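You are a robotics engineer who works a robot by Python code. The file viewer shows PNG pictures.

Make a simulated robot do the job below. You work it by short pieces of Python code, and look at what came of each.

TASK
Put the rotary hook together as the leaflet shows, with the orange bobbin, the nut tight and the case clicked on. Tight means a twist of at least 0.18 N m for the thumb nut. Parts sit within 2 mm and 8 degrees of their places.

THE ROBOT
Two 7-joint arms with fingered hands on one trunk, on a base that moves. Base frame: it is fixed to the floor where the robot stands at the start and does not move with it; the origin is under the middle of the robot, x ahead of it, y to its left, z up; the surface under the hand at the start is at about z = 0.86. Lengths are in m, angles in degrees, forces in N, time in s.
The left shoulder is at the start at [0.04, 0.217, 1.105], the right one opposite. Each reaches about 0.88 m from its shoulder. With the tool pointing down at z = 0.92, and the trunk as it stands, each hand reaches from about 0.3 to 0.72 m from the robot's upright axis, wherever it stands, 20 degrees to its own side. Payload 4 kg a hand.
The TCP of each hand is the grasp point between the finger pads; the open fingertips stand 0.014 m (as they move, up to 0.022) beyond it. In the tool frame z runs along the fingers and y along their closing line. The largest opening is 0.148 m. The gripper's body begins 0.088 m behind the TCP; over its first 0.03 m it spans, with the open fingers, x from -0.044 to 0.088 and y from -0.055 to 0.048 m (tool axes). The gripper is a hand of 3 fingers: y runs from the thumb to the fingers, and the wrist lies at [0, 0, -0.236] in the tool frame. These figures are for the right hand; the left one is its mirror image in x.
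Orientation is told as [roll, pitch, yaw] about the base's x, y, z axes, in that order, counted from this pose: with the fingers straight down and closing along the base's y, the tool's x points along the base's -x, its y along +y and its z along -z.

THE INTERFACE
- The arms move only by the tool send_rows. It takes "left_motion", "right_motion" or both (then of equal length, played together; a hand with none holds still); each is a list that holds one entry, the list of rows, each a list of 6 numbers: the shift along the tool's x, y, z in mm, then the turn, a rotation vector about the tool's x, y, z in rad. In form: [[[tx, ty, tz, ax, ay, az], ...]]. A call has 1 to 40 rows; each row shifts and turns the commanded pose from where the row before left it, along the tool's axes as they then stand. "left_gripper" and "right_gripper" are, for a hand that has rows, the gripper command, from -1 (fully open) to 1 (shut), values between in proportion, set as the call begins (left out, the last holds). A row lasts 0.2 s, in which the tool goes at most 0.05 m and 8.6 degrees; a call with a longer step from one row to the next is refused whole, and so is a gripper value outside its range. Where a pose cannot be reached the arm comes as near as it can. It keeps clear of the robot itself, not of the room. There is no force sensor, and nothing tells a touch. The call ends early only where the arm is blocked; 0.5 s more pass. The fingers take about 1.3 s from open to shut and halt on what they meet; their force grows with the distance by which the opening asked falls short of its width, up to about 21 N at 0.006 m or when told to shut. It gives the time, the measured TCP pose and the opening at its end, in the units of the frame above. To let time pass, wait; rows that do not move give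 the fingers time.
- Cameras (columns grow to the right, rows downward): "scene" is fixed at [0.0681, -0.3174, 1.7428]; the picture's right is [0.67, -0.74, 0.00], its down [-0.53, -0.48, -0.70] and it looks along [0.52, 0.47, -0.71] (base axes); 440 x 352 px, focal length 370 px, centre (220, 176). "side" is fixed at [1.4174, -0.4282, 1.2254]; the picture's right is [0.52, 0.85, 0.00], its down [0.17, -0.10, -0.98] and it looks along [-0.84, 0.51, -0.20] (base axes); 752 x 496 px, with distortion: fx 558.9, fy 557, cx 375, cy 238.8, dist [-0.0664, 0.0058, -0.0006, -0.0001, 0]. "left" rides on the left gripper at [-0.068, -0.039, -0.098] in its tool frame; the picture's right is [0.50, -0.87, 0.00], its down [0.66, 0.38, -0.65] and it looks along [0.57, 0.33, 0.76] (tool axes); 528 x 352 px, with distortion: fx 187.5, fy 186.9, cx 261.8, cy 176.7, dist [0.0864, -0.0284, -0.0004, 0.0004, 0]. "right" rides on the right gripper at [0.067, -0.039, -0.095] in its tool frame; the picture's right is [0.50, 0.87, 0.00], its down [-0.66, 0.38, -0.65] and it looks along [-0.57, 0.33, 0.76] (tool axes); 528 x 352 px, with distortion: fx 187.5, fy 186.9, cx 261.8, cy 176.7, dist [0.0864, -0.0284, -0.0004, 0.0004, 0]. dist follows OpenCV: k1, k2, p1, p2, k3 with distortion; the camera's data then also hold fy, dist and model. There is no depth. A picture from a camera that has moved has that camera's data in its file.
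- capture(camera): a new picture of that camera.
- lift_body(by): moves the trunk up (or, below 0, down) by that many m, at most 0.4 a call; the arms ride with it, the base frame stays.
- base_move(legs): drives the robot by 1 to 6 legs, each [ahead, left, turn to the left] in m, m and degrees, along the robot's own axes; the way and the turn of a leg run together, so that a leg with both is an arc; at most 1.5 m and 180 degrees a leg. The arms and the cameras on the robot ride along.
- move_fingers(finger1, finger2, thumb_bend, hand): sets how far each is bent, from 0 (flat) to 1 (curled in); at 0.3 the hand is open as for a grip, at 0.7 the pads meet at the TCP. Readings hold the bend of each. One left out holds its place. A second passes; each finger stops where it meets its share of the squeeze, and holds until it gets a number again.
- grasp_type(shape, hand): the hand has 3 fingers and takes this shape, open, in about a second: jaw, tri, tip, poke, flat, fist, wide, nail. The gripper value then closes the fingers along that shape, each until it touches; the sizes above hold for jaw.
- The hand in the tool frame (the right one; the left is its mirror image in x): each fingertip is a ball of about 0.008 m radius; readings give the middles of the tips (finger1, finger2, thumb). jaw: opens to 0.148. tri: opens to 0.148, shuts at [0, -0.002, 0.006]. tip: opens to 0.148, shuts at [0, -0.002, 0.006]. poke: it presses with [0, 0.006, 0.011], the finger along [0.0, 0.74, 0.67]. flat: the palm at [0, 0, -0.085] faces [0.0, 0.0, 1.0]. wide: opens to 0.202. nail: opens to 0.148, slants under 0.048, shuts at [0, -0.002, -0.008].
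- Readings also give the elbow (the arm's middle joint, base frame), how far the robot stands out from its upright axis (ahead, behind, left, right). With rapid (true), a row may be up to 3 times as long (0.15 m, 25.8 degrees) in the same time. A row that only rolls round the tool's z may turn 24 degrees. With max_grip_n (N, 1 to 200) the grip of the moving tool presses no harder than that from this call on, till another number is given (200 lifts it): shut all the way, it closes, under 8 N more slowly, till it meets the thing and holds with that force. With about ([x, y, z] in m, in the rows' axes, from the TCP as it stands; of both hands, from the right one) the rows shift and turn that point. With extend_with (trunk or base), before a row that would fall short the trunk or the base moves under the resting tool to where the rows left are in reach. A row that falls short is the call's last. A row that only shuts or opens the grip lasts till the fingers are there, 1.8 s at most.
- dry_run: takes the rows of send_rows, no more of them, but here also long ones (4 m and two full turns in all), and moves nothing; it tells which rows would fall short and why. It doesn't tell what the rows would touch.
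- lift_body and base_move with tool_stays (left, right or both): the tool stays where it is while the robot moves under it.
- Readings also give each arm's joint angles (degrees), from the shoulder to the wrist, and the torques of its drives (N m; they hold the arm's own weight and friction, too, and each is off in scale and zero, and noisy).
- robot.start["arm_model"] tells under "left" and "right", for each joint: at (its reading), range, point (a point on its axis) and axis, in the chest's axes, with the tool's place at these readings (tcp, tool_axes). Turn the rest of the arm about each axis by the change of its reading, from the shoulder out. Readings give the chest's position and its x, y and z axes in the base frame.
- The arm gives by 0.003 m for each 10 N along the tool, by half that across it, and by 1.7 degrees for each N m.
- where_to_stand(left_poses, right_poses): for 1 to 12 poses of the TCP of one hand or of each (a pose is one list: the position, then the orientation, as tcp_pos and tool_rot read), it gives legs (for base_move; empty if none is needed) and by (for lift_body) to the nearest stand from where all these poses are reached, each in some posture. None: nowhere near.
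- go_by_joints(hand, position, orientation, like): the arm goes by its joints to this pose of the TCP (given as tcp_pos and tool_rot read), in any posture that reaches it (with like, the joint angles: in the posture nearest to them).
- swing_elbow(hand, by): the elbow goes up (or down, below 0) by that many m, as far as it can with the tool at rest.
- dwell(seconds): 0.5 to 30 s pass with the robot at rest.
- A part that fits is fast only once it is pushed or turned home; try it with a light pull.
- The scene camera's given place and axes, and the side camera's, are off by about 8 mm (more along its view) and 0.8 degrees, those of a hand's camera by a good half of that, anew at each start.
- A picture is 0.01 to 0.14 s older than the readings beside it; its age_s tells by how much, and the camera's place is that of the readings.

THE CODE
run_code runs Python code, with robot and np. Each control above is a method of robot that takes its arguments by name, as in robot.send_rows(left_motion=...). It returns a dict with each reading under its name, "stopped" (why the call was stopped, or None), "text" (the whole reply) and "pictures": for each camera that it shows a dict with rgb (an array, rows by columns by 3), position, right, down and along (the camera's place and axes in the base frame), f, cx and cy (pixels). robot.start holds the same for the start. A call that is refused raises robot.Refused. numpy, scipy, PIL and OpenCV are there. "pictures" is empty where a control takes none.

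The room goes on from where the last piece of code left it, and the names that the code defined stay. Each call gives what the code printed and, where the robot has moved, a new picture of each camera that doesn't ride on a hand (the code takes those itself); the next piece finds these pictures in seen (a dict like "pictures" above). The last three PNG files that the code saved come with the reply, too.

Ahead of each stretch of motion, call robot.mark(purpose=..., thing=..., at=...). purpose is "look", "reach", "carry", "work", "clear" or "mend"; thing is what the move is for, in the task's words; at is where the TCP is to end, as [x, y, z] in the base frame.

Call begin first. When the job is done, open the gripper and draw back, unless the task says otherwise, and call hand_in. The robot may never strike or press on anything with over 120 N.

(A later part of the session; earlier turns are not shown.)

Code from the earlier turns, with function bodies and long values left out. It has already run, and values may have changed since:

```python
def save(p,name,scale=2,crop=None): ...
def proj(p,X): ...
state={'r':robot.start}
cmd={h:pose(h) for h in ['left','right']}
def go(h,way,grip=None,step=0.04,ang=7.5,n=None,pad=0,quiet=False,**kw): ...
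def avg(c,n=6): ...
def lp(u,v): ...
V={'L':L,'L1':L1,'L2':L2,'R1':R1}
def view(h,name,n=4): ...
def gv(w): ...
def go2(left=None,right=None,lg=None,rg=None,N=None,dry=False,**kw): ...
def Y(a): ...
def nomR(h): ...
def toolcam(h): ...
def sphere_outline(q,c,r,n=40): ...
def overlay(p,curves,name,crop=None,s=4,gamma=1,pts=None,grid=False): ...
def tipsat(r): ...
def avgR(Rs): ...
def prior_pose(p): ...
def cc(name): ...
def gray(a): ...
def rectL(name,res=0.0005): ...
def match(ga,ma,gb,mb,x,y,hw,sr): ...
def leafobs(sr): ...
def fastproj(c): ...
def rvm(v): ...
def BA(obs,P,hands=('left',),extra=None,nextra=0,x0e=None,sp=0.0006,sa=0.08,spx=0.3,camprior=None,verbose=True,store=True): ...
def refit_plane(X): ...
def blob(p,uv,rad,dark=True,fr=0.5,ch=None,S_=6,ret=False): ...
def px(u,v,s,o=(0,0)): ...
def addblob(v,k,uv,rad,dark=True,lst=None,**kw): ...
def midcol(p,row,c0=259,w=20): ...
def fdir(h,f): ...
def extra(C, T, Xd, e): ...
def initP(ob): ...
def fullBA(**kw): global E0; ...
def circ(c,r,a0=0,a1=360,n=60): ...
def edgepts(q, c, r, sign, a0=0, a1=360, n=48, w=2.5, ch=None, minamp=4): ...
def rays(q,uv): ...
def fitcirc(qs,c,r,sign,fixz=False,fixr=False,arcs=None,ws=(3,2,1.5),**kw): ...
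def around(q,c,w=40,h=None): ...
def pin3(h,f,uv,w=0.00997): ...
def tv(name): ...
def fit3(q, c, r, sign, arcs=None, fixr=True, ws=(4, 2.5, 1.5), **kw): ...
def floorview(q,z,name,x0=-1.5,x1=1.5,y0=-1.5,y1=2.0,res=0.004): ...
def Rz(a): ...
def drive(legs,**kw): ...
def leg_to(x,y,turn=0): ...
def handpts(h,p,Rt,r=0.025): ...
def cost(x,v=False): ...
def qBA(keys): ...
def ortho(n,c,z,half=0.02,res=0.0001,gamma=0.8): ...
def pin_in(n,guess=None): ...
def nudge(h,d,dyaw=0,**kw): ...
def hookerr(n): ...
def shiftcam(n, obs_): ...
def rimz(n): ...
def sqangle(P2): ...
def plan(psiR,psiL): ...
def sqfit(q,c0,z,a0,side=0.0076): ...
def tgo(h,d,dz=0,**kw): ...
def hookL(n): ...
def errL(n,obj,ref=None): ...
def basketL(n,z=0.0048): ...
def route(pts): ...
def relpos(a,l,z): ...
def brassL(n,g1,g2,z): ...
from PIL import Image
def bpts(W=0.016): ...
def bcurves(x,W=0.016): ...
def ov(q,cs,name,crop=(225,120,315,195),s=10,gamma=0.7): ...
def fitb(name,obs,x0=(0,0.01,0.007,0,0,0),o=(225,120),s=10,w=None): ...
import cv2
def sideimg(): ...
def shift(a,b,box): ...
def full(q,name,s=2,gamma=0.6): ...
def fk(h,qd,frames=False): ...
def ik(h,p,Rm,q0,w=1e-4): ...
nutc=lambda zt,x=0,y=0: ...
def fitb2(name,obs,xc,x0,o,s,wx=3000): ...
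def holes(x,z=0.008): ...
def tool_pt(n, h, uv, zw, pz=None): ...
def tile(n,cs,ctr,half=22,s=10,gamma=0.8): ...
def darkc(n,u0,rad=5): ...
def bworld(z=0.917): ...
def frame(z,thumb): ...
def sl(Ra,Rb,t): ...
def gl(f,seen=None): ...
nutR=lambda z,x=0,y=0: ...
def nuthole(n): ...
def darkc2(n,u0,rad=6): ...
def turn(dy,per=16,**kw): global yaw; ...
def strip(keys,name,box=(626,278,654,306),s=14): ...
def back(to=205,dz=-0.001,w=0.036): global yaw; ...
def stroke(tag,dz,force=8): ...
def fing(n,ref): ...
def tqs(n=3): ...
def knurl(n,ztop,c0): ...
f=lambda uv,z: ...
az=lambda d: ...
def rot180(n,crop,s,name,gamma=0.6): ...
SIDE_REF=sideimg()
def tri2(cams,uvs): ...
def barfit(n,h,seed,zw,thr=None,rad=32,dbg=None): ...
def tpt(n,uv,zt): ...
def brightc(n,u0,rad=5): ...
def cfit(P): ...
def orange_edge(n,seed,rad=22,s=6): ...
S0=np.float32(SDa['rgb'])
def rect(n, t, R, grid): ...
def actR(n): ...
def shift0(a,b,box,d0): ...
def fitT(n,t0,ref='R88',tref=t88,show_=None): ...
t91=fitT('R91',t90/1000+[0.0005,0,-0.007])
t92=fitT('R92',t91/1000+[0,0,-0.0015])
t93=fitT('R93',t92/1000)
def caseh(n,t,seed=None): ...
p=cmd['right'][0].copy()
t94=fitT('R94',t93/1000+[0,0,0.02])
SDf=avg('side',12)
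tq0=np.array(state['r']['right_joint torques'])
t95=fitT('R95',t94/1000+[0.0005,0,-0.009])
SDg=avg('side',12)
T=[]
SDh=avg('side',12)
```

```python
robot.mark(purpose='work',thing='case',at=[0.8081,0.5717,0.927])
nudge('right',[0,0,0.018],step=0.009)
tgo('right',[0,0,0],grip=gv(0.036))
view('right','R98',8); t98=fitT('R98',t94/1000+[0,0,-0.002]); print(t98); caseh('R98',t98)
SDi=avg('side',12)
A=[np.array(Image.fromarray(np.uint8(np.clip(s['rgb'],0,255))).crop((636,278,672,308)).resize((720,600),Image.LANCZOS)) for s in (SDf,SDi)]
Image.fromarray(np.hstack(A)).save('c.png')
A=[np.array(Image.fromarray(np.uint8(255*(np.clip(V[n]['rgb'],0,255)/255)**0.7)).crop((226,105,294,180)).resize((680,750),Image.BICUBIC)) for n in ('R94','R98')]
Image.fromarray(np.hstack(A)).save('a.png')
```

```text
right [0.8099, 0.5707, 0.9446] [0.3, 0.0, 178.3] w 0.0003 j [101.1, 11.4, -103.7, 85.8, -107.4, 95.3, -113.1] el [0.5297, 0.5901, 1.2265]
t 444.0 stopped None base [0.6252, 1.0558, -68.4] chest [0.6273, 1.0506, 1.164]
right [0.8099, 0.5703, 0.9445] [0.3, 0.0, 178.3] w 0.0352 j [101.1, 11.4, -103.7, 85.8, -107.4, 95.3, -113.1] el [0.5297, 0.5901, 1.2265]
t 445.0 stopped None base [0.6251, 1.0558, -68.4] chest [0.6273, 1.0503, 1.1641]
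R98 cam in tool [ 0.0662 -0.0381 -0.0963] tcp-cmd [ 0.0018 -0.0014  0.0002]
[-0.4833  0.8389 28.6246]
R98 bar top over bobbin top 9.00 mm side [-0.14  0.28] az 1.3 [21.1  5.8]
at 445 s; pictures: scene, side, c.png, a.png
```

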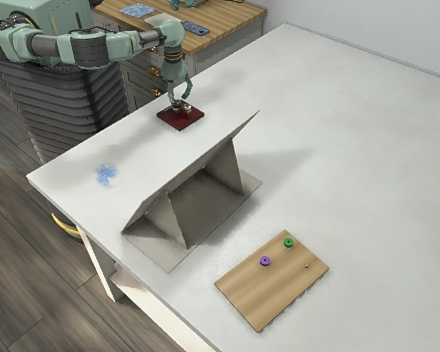

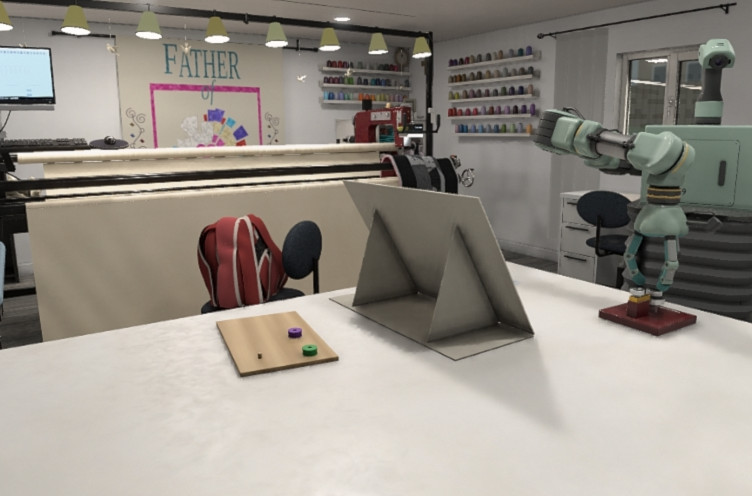

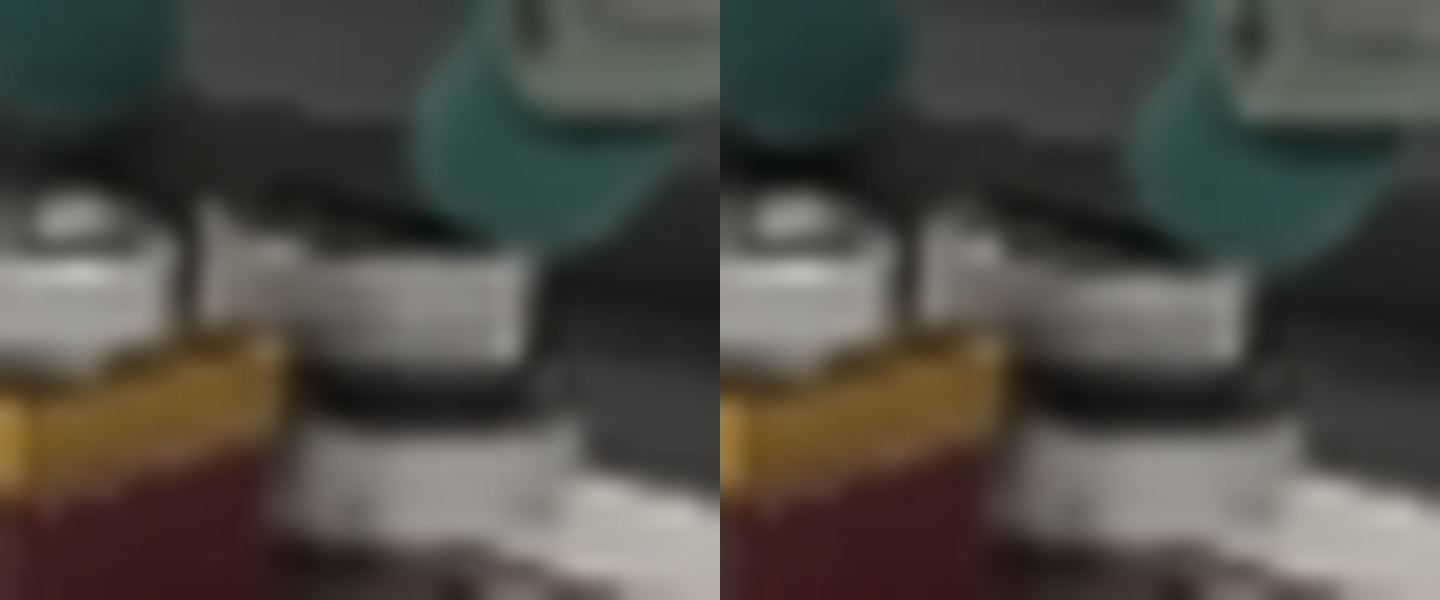

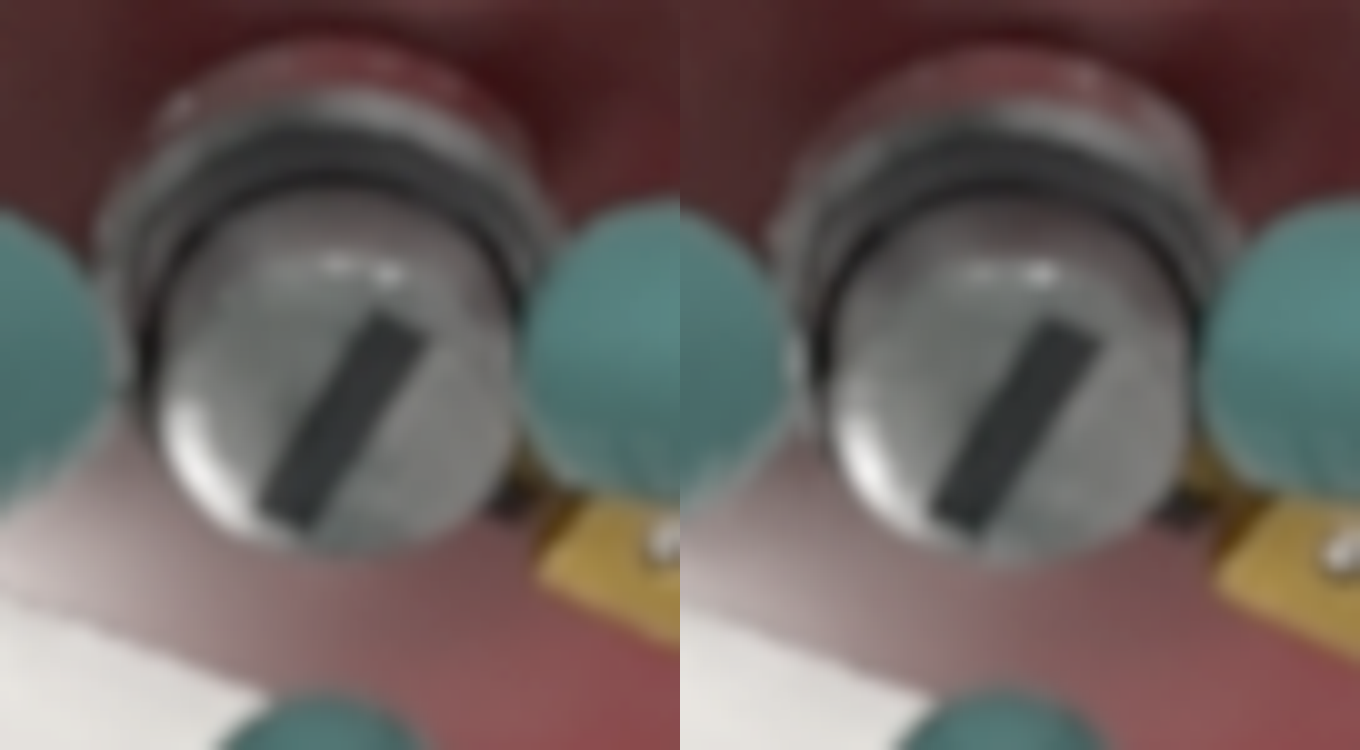

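```python
nudge('right',[0.0004,-0.0004,-0.0175],step=0.009)
view('right','R99',8); t99=fitT('R99',t93/1000); print(t99); caseh('R99',t99)
tgo('right',[0,0,0],grip=1,max_grip_n=2)
print(state['r']['right_joint torques'],state['r']['right_fingertips'])
view('right','R100',8); t100=fitT('R100',t99/1000); print(t100); caseh('R100',t100)
SDj=avg('side',12)
ov(tv('R100'),[],'a.png',crop=(218,105,300,185),s=12,gamma=0.7)
```

```text
right [0.8093, 0.5695, 0.9269] [0.3, 0.0, 178.3] w 0.0357 j [99.3, 11.2, -104.3, 85.6, -108.3, 93.7, -112.3] el [0.5326, 0.5879, 1.2153]
t 445.8 stopped None base [0.6251, 1.0558, -68.4] chest [0.6274, 1.0502, 1.164]
R99 cam in tool [ 0.0682 -0.0386 -0.0961] tcp-cmd [ 0.0009 -0.0018  0.0001]
[ 0.2688  0.1765 10.9051]
R99 bar top over bobbin top 8.89 mm side [-0.16  0.31] az 0.4 [21.1  5.6]
right [0.8093, 0.5696, 0.9267] [0.3, 0.0, 178.3] w 0.0252 j [99.3, 11.3, -104.3, 85.6, -108.3, 93.7, -112.3] el [0.5326, 0.5879, 1.2153]
t 446.7 stopped None base [0.6251, 1.0558, -68.4] chest [0.6274, 1.0503, 1.164]
[17.97, 0.6, 5.0, -1.21, -0.12, 0.25, -0.03] [[0.0189, 0.0094, 0.0062], [-0.0192, 0.0102, 0.0055], [0.0003, -0.021, 0.0062]]
R100 cam in tool [ 0.0682 -0.0386 -0.0961] tcp-cmd [ 0.0009 -0.0017 -0.0001]
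[ 0.212   0.2041 10.6774]
R100 bar top over bobbin top 8.73 mm side [-0.19  0.37] az 1.0 [21.6  5.8]
at 447 s; pictures: scene, side, a.png
```

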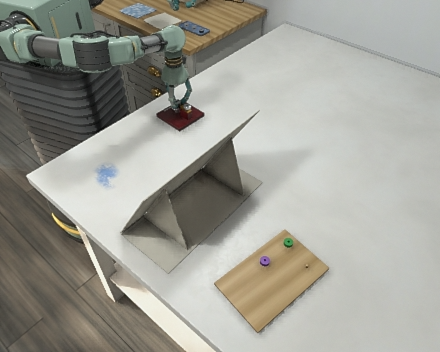

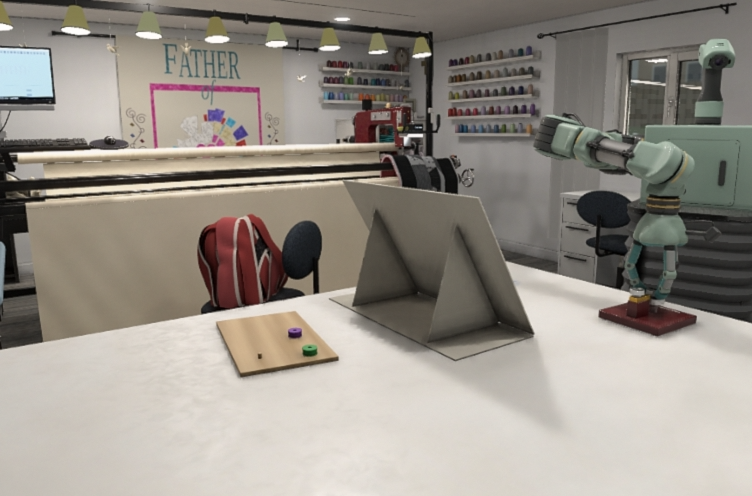

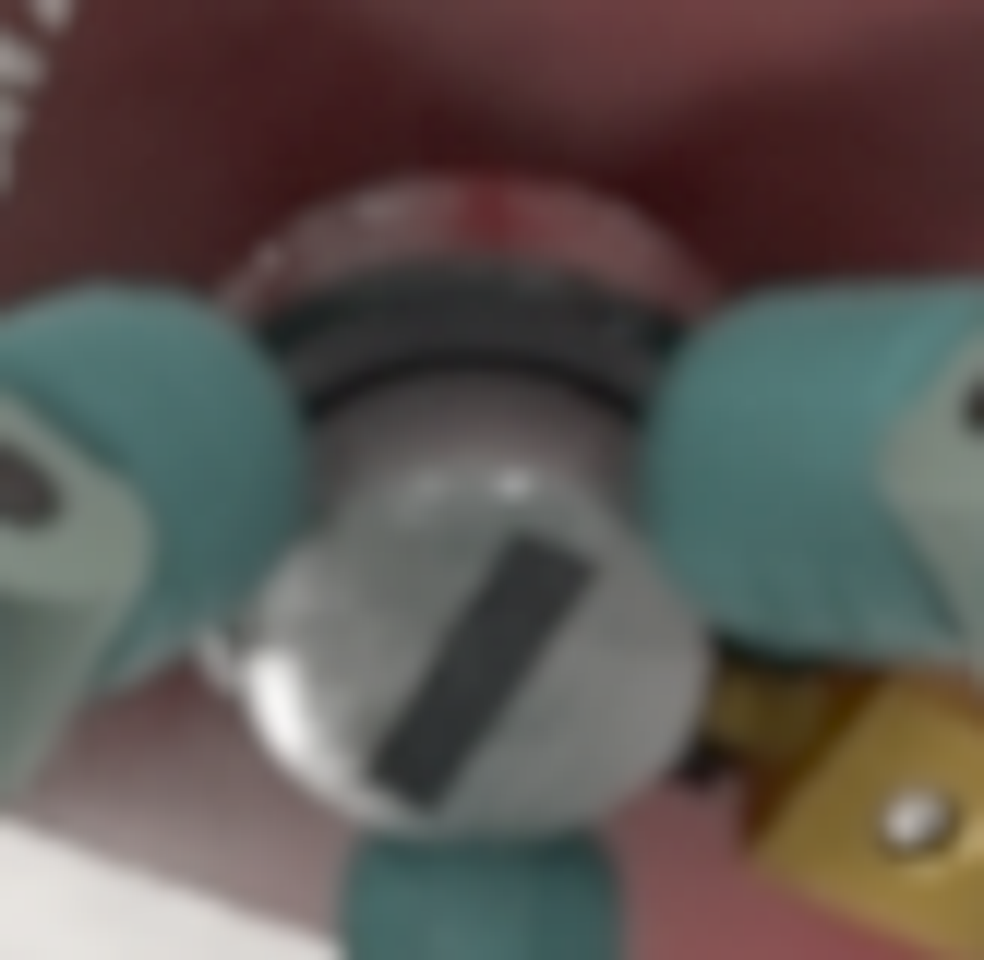

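```python
nudge('right',[0,0,0.0025],step=0.0013)
print(state['r']['right_joint torques'],state['r']['right_fingertips'])
view('right','R101',8); t101=fitT('R101',t100/1000+[0,0,0.001]); print(t101); caseh('R101',t101)
SDk=avg('side',12)
A=[np.array(Image.fromarray(np.uint8(np.clip(s['rgb'],0,255))).crop((636,278,672,308)).resize((720,600),Image.LANCZOS)) for s in (SDj,SDk)]
Image.fromarray(np.hstack(A)).save('c.png')
A=[np.array(Image.fromarray(np.uint8(255*(np.clip(V[n]['rgb'],0,255)/255)**0.7)).crop((226,110,298,185)).resize((720,750),Image.BICUBIC)) for n in ('R100','R101')]
Image.fromarray(np.hstack(A)).save('a.png')
print(shift(S0,np.float32(SDk['rgb']),(595,305,700,338)))
```

```text
right [0.8098, 0.5701, 0.9295] [0.3, 0.0, 178.3] w 0.0253 j [99.5, 11.3, -104.3, 85.8, -108.2, 93.9, -112.2] el [0.5304, 0.5847, 1.2155]
t 447.4 stopped None base [0.6251, 1.0558, -68.4] chest [0.6273, 1.0502, 1.1641]
[18.67, 1.26, 5.16, -1.58, 0.08, 0.36, 0.01] [[0.0189, 0.0094, 0.0062], [-0.0182, 0.0112, 0.0063], [0.0003, -0.021, 0.0062]]
R101 cam in tool [ 0.0671 -0.0381 -0.0951] tcp-cmd [ 0.0013 -0.0012  0.0002]
[ 0.0225  0.9761 12.8824]
R101 bar top over bobbin top 10.23 mm side [-0.43  0.84] az 1.8 [21.5  5.7]
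[ 0.04 -0.04]
at 447 s; pictures: scene, side, c.png, a.png
```

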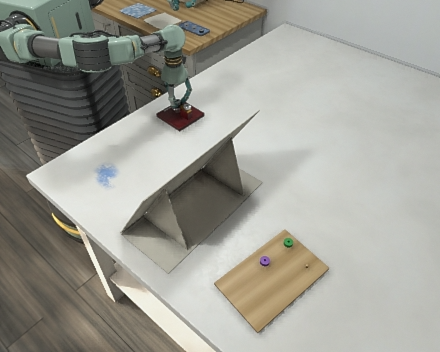

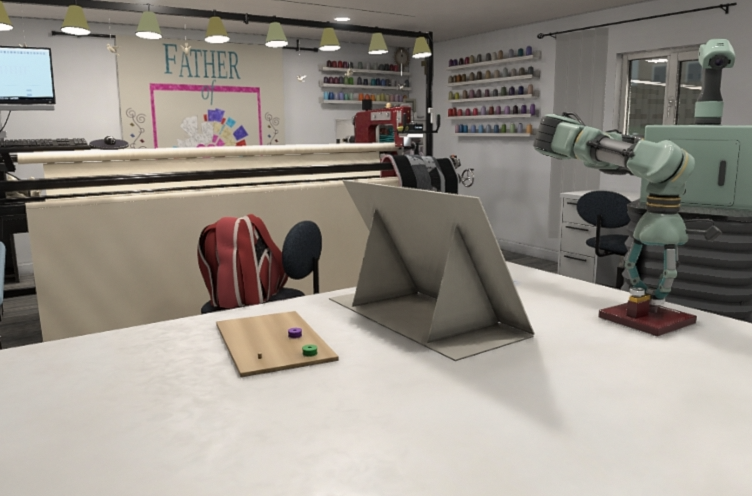

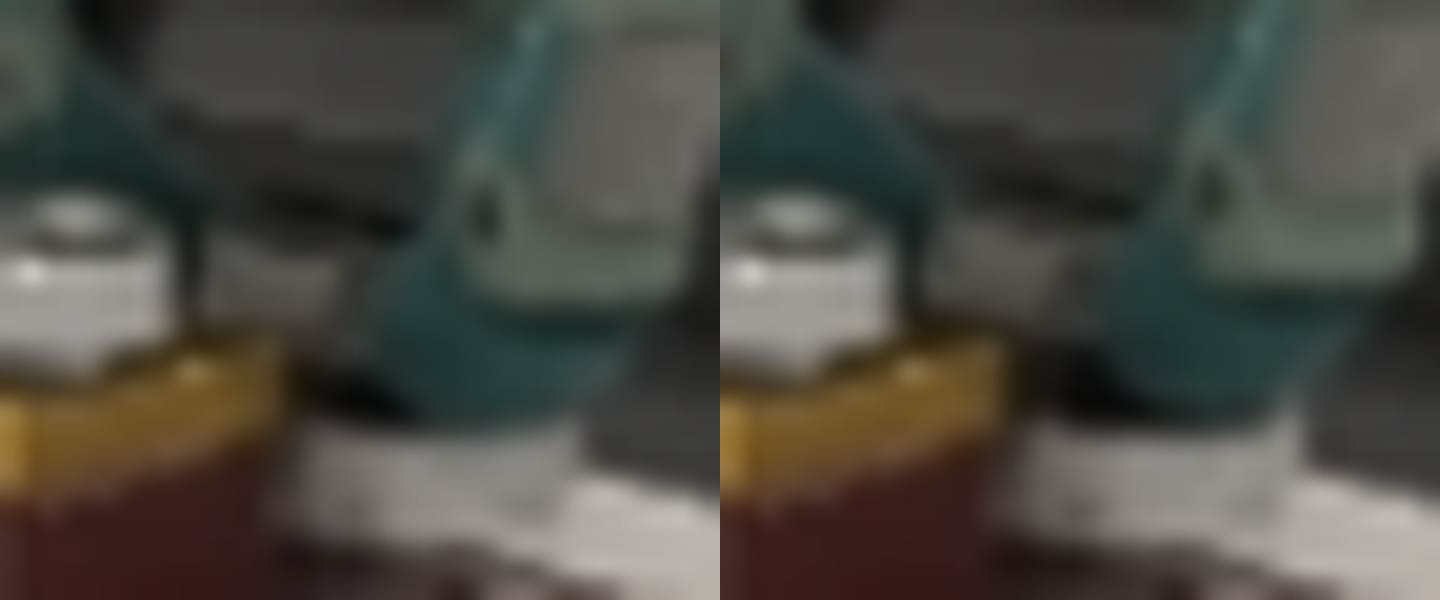

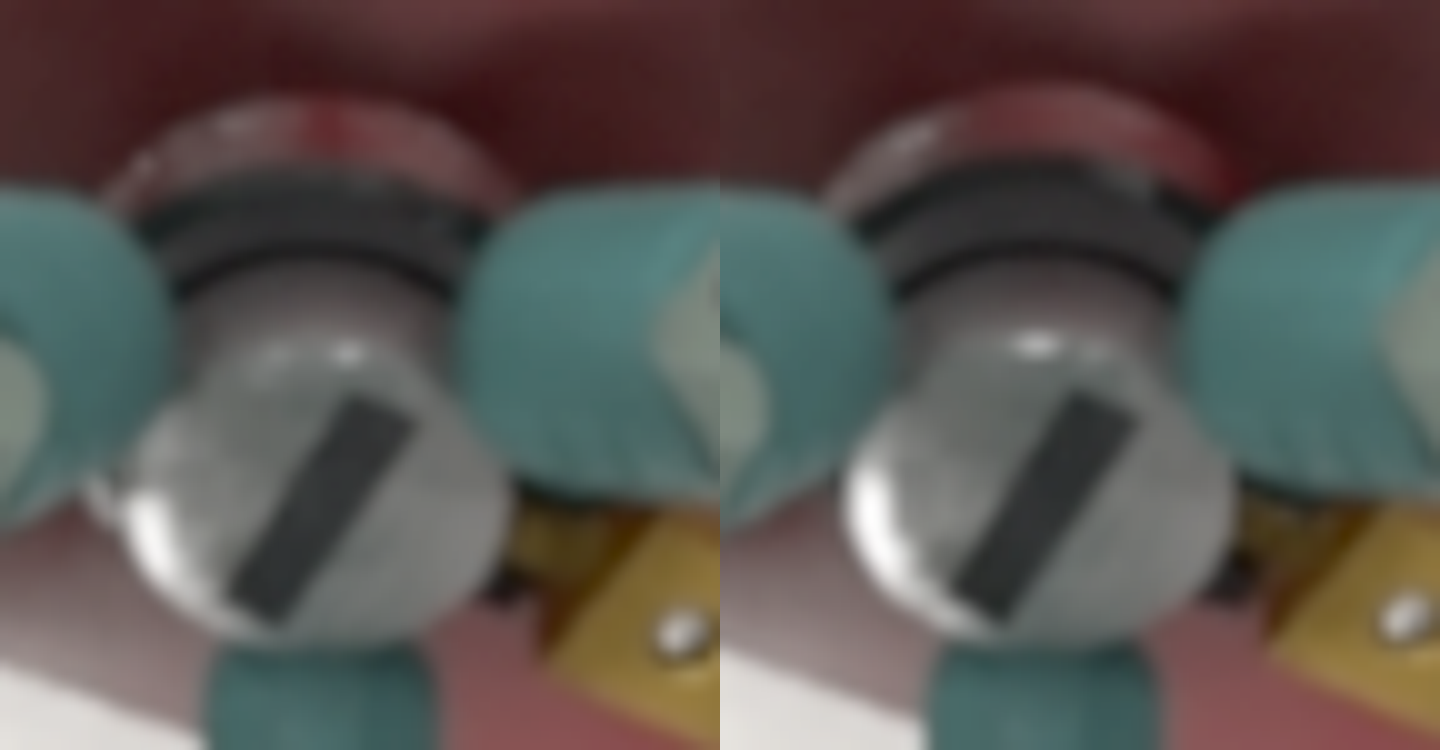

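```python
def prof(n,u0=253,u1=261,v0=112,v1=152):
    return np.float32(V[n]['rgb']).mean(2)[v0:v1,u0:u1].mean(1)
for n in ('R93','R99','R100','R101'):
    p_=prof(n); i=np.argmin(p_[18:30])+18; a,b,c=p_[i-1:i+2]; print(n,'dark ring v',round(112+i+0.5*(a-c)/(a-2*b+c),2))
nudge('right',[0,-0.0002,-0.003],step=0.0015)
view('right','R102',8); t102=fitT('R102',t100/1000); print(t102); caseh('R102',t102)
robot.mark(purpose='clear',thing='case',at=[0.80,0.575,1.0])
tgo('right',[0,0,0],grip=gv(0.045))
view('right','R103',8); t103=fitT('R103',t102/1000); print(t103); caseh('R103',t103)
A=[np.array(Image.fromarray(np.uint8(255*(np.clip(V[n]['rgb'],0,255)/255)**0.7)).crop((222,110,302,185)).resize((720,675),Image.BICUBIC)) for n in ('R99','R103')]
Image.fromarray(np.hstack(A)).save('a.png')
```

```text
R93 dark ring v 135.21
R99 dark ring v 134.44
R100 dark ring v 134.61
R101 dark ring v 134.4
right [0.8098, 0.5693, 0.9262] [0.2, 0.0, 178.3] w 0.0254 j [99.3, 11.2, -104.4, 85.5, -108.3, 93.7, -112.3] el [0.5336, 0.5895, 1.2168]
t 448.4 stopped None base [0.6251, 1.0558, -68.4] chest [0.6272, 1.0504, 1.1641]
R102 cam in tool [ 0.0672 -0.0384 -0.0968] tcp-cmd [ 0.0013 -0.0018 -0.0001]
[ 0.4457  0.3499 10.7763]
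R102 bar top over bobbin top 8.56 mm side [-0.21  0.4 ] az 1.6 [21.8  5.7]
right [0.8102, 0.5695, 0.9262] [0.3, 0.0, 178.3] w 0.0429 j [99.3, 11.1, -104.4, 85.5, -108.3, 93.7, -112.3] el [0.5336, 0.5895, 1.2168]
t 449.5 stopped None base [0.6251, 1.0558, -68.4] chest [0.6273, 1.0504, 1.1641]
R103 cam in tool [ 0.0671 -0.0382 -0.0969] tcp-cmd [ 0.0018 -0.0016 -0.0001]
[ 0.879   0.4797 10.7566]
R103 bar top over bobbin top 8.58 mm side [-0.27  0.53] az 1.1 [21.4  5.5]
at 450 s; pictures: scene, side, a.png
```

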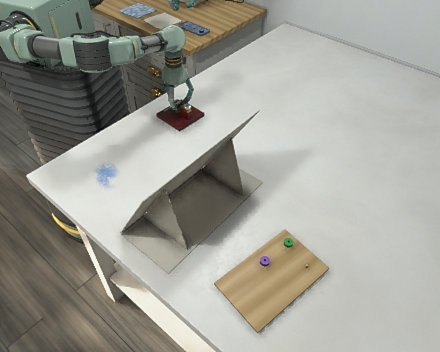

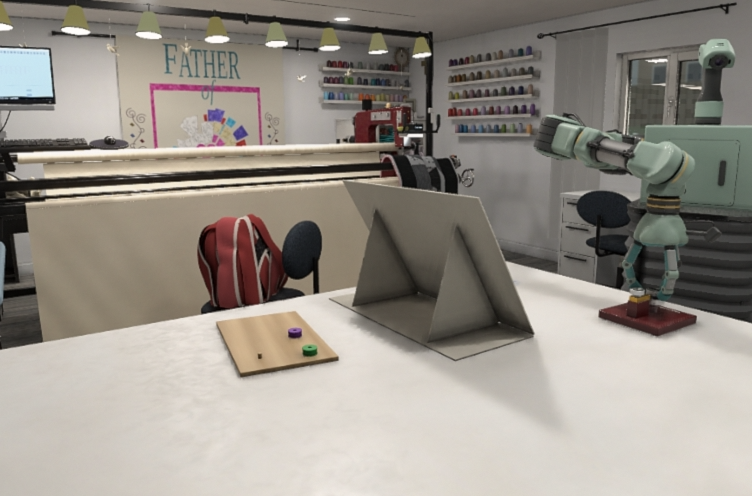

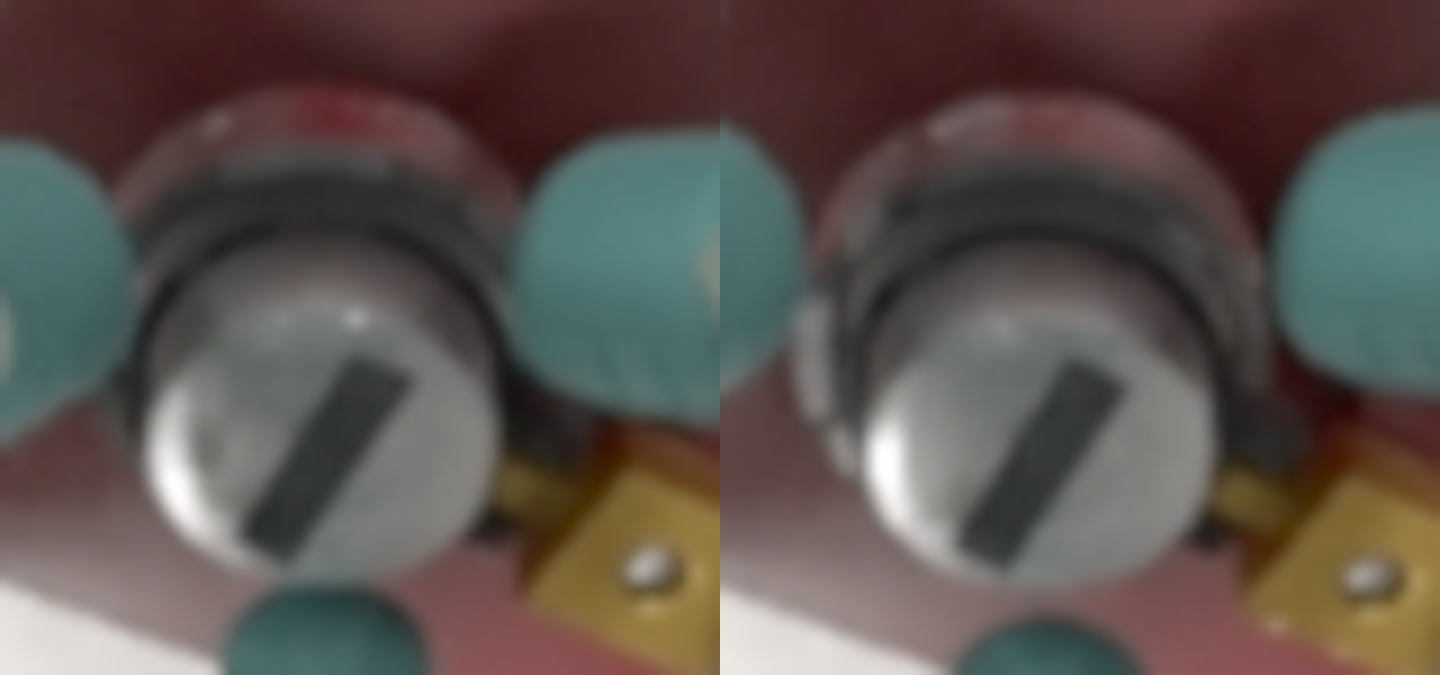

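```python
p=cmd['right'][0]
robot.mark(purpose='clear',thing='case',at=[0.79,0.585,1.06])
go('right',[(p+[0,0,0.06],Y(178.3)),(np.array([0.79,0.585,1.06]),Y(170))],grip=gv(0.10),step=0.03)
view('right','R104',8); full(V['R104'],'a.png',gamma=0.8)
SDl=avg('side',12)
A=[np.array(Image.fromarray(np.uint8(np.clip(s,0,255))).crop((618,275,680,325)).resize((744,600),Image.LANCZOS)) for s in (SIDE_REF,SDl['rgb'])]
Image.fromarray(np.hstack(A)).save('c.png')
c=proj(cc('R104'),np.array([[0.808,0.55,0.92]]))[0].astype(int)
ov(cc('R104'),[],'b.png',crop=(c[0]-45,c[1]-40,c[0]+45,c[1]+40),s=11,gamma=0.8)
print(shift(SIDE_REF,np.float32(SDl['rgb']),(595,305,700,338)),shift(SIDE_REF,np.float32(SDl['rgb']),(626,286,648,304)),shift(SIDE_REF,np.float32(SDl['rgb']),(280,322,325,362)),shift(SIDE_REF,np.float32(SDl['rgb']),(400,200,540,362)))
```

```text
right [0.7894, 0.5824, 1.0617] [0.3, 0.0, 170.3] w 0.0993 j [113.4, 13.8, -100.4, 87.4, -100.7, 104.9, -110.6] el [0.5086, 0.6057, 1.3052]
t 451.6 stopped None base [0.6251, 1.0558, -68.4] chest [0.6271, 1.0506, 1.1641]
R104 cam in tool [ 0.0656 -0.0398 -0.0954] tcp-cmd [-0.0006 -0.0026  0.0017]
[ 0.27 -0.12] [-0.34 -0.13] [-0.   -0.02] [-0.01 -0.04]
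at 452 s; pictures: scene, side, a.png, c.png, b.png
```

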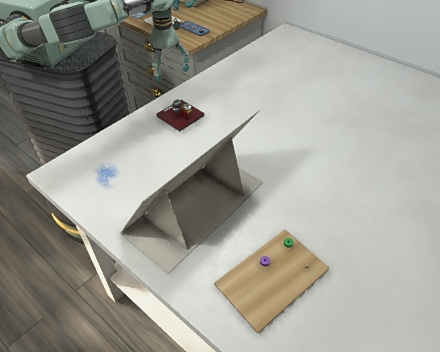

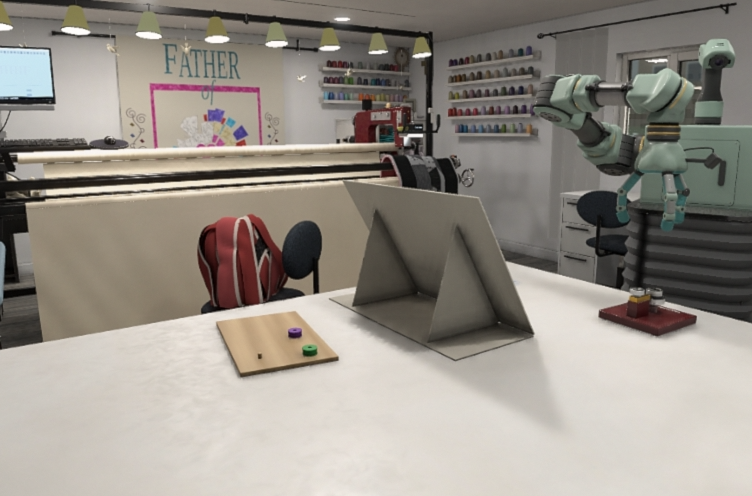

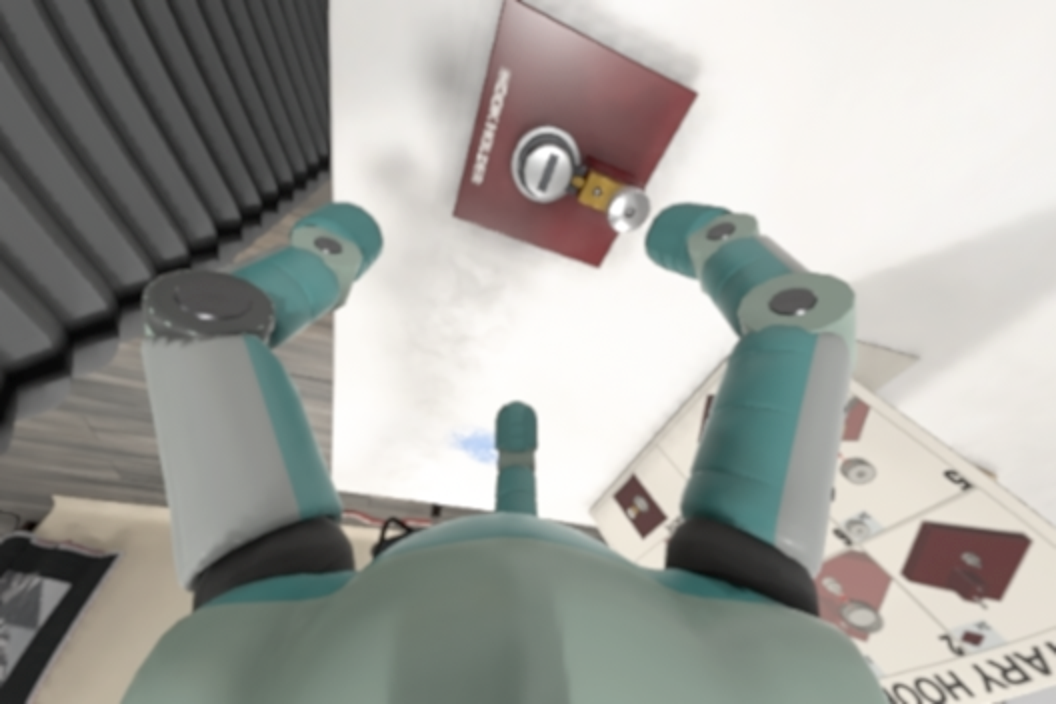

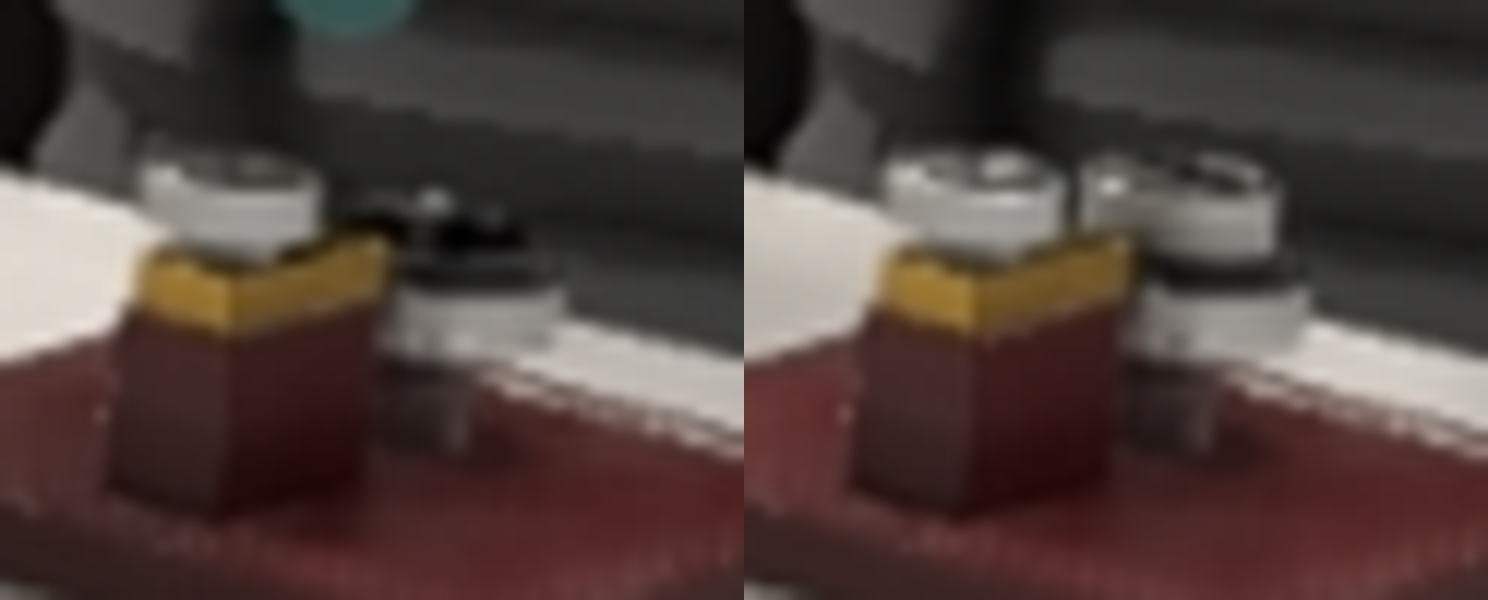

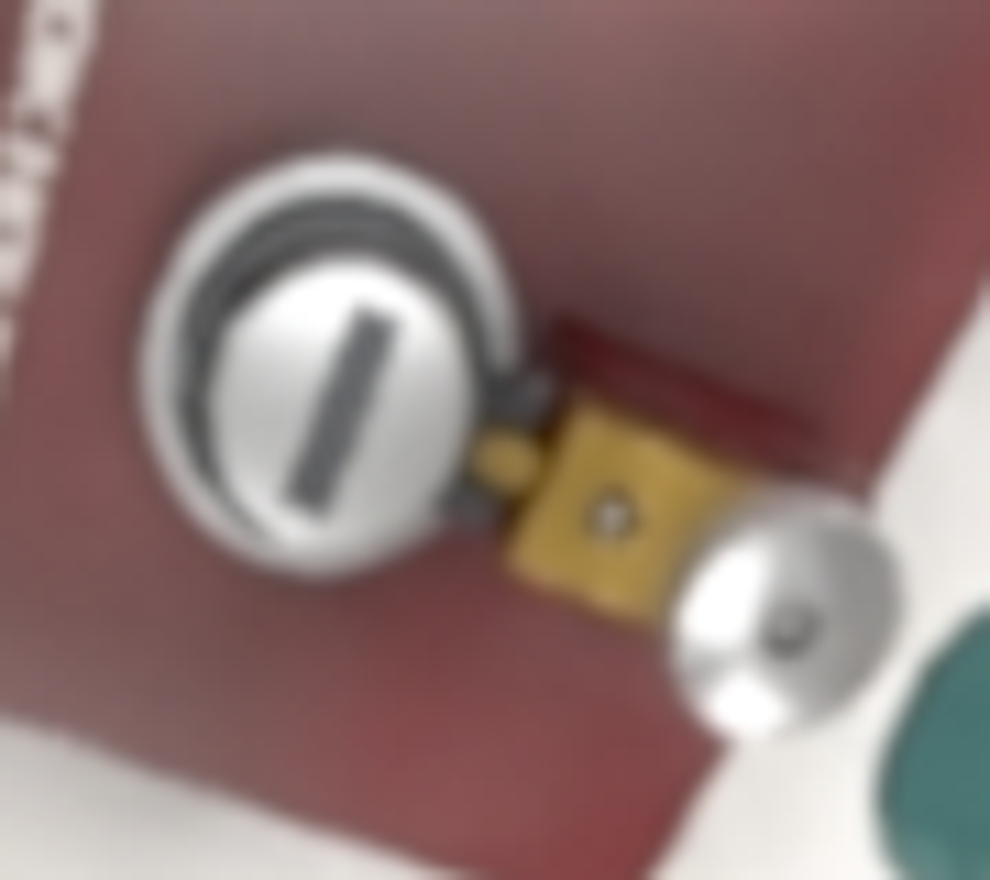

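```python
st=robot.start['pictures']; SCl=avg('scene',8)
def pair(a,b,crop,s):
    return np.hstack([np.array(Image.fromarray(np.uint8(np.clip(x['rgb'],0,255))).crop(crop).resize(((crop[2]-crop[0])*s,(crop[3]-crop[1])*s),Image.LANCZOS)) for x in (a,b)])
Image.fromarray(pair(st['scene'],SCl,(0,0,440,352),2)).save('a.png')
Image.fromarray(pair(st['side'],SDl,(205,300,350,385),6)).save('b.png')
Image.fromarray(pair(st['side'],SDl,(0,100,752,496),1)).save('c.png')
```

```text
at 452 s; pictures: a.png, b.png, c.png
```

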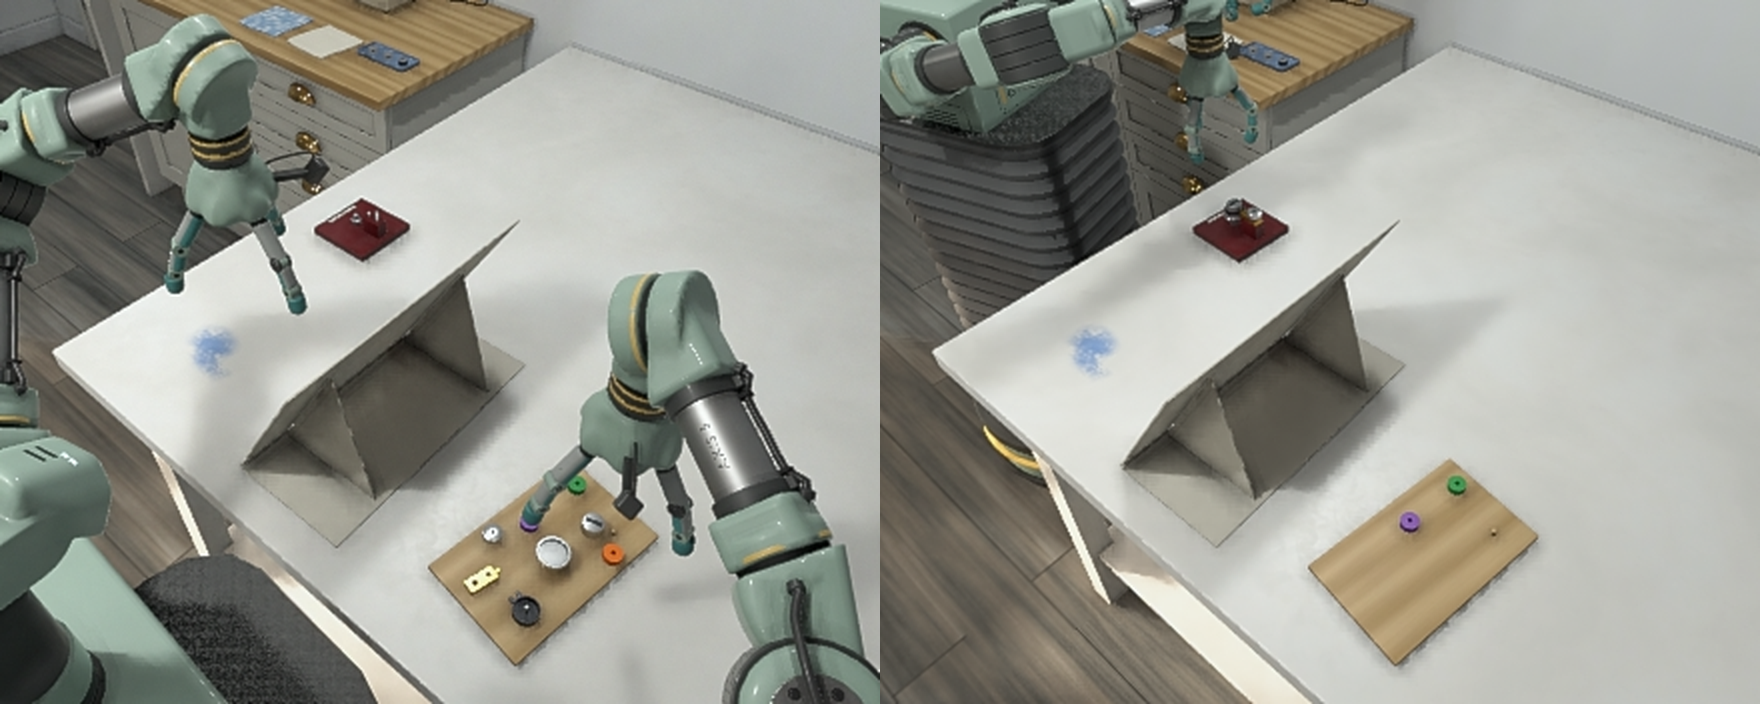

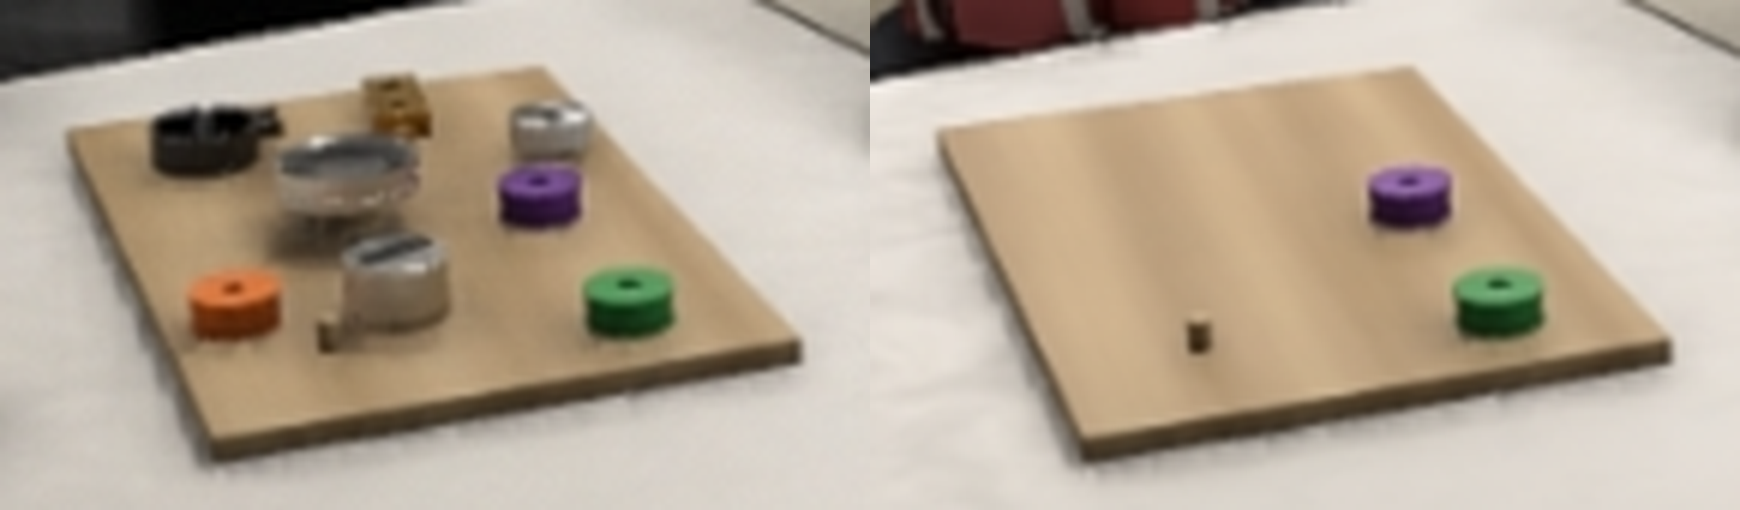

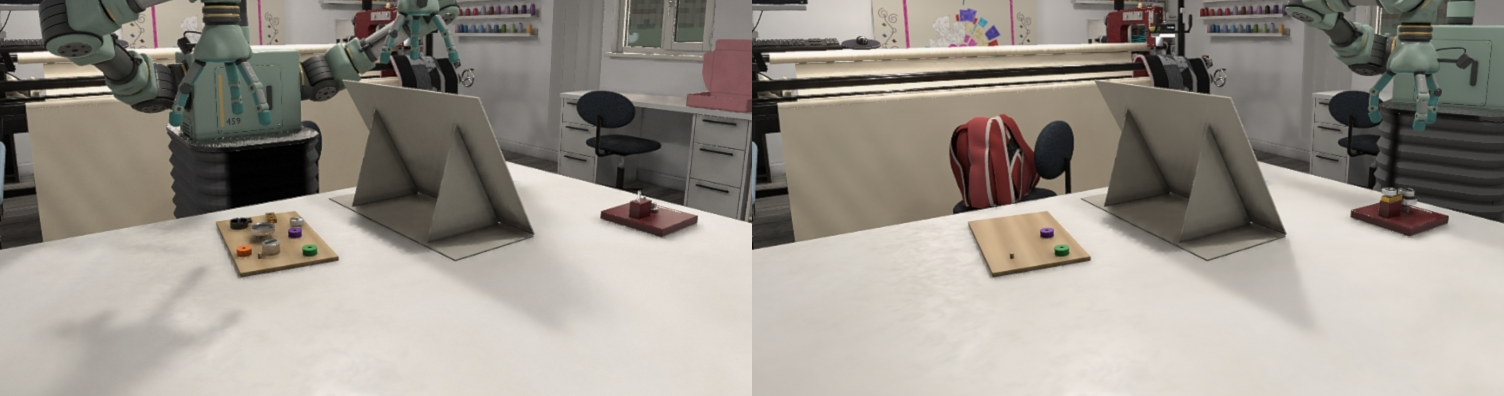

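Request:
hand_in()

```text
Handed in.
```

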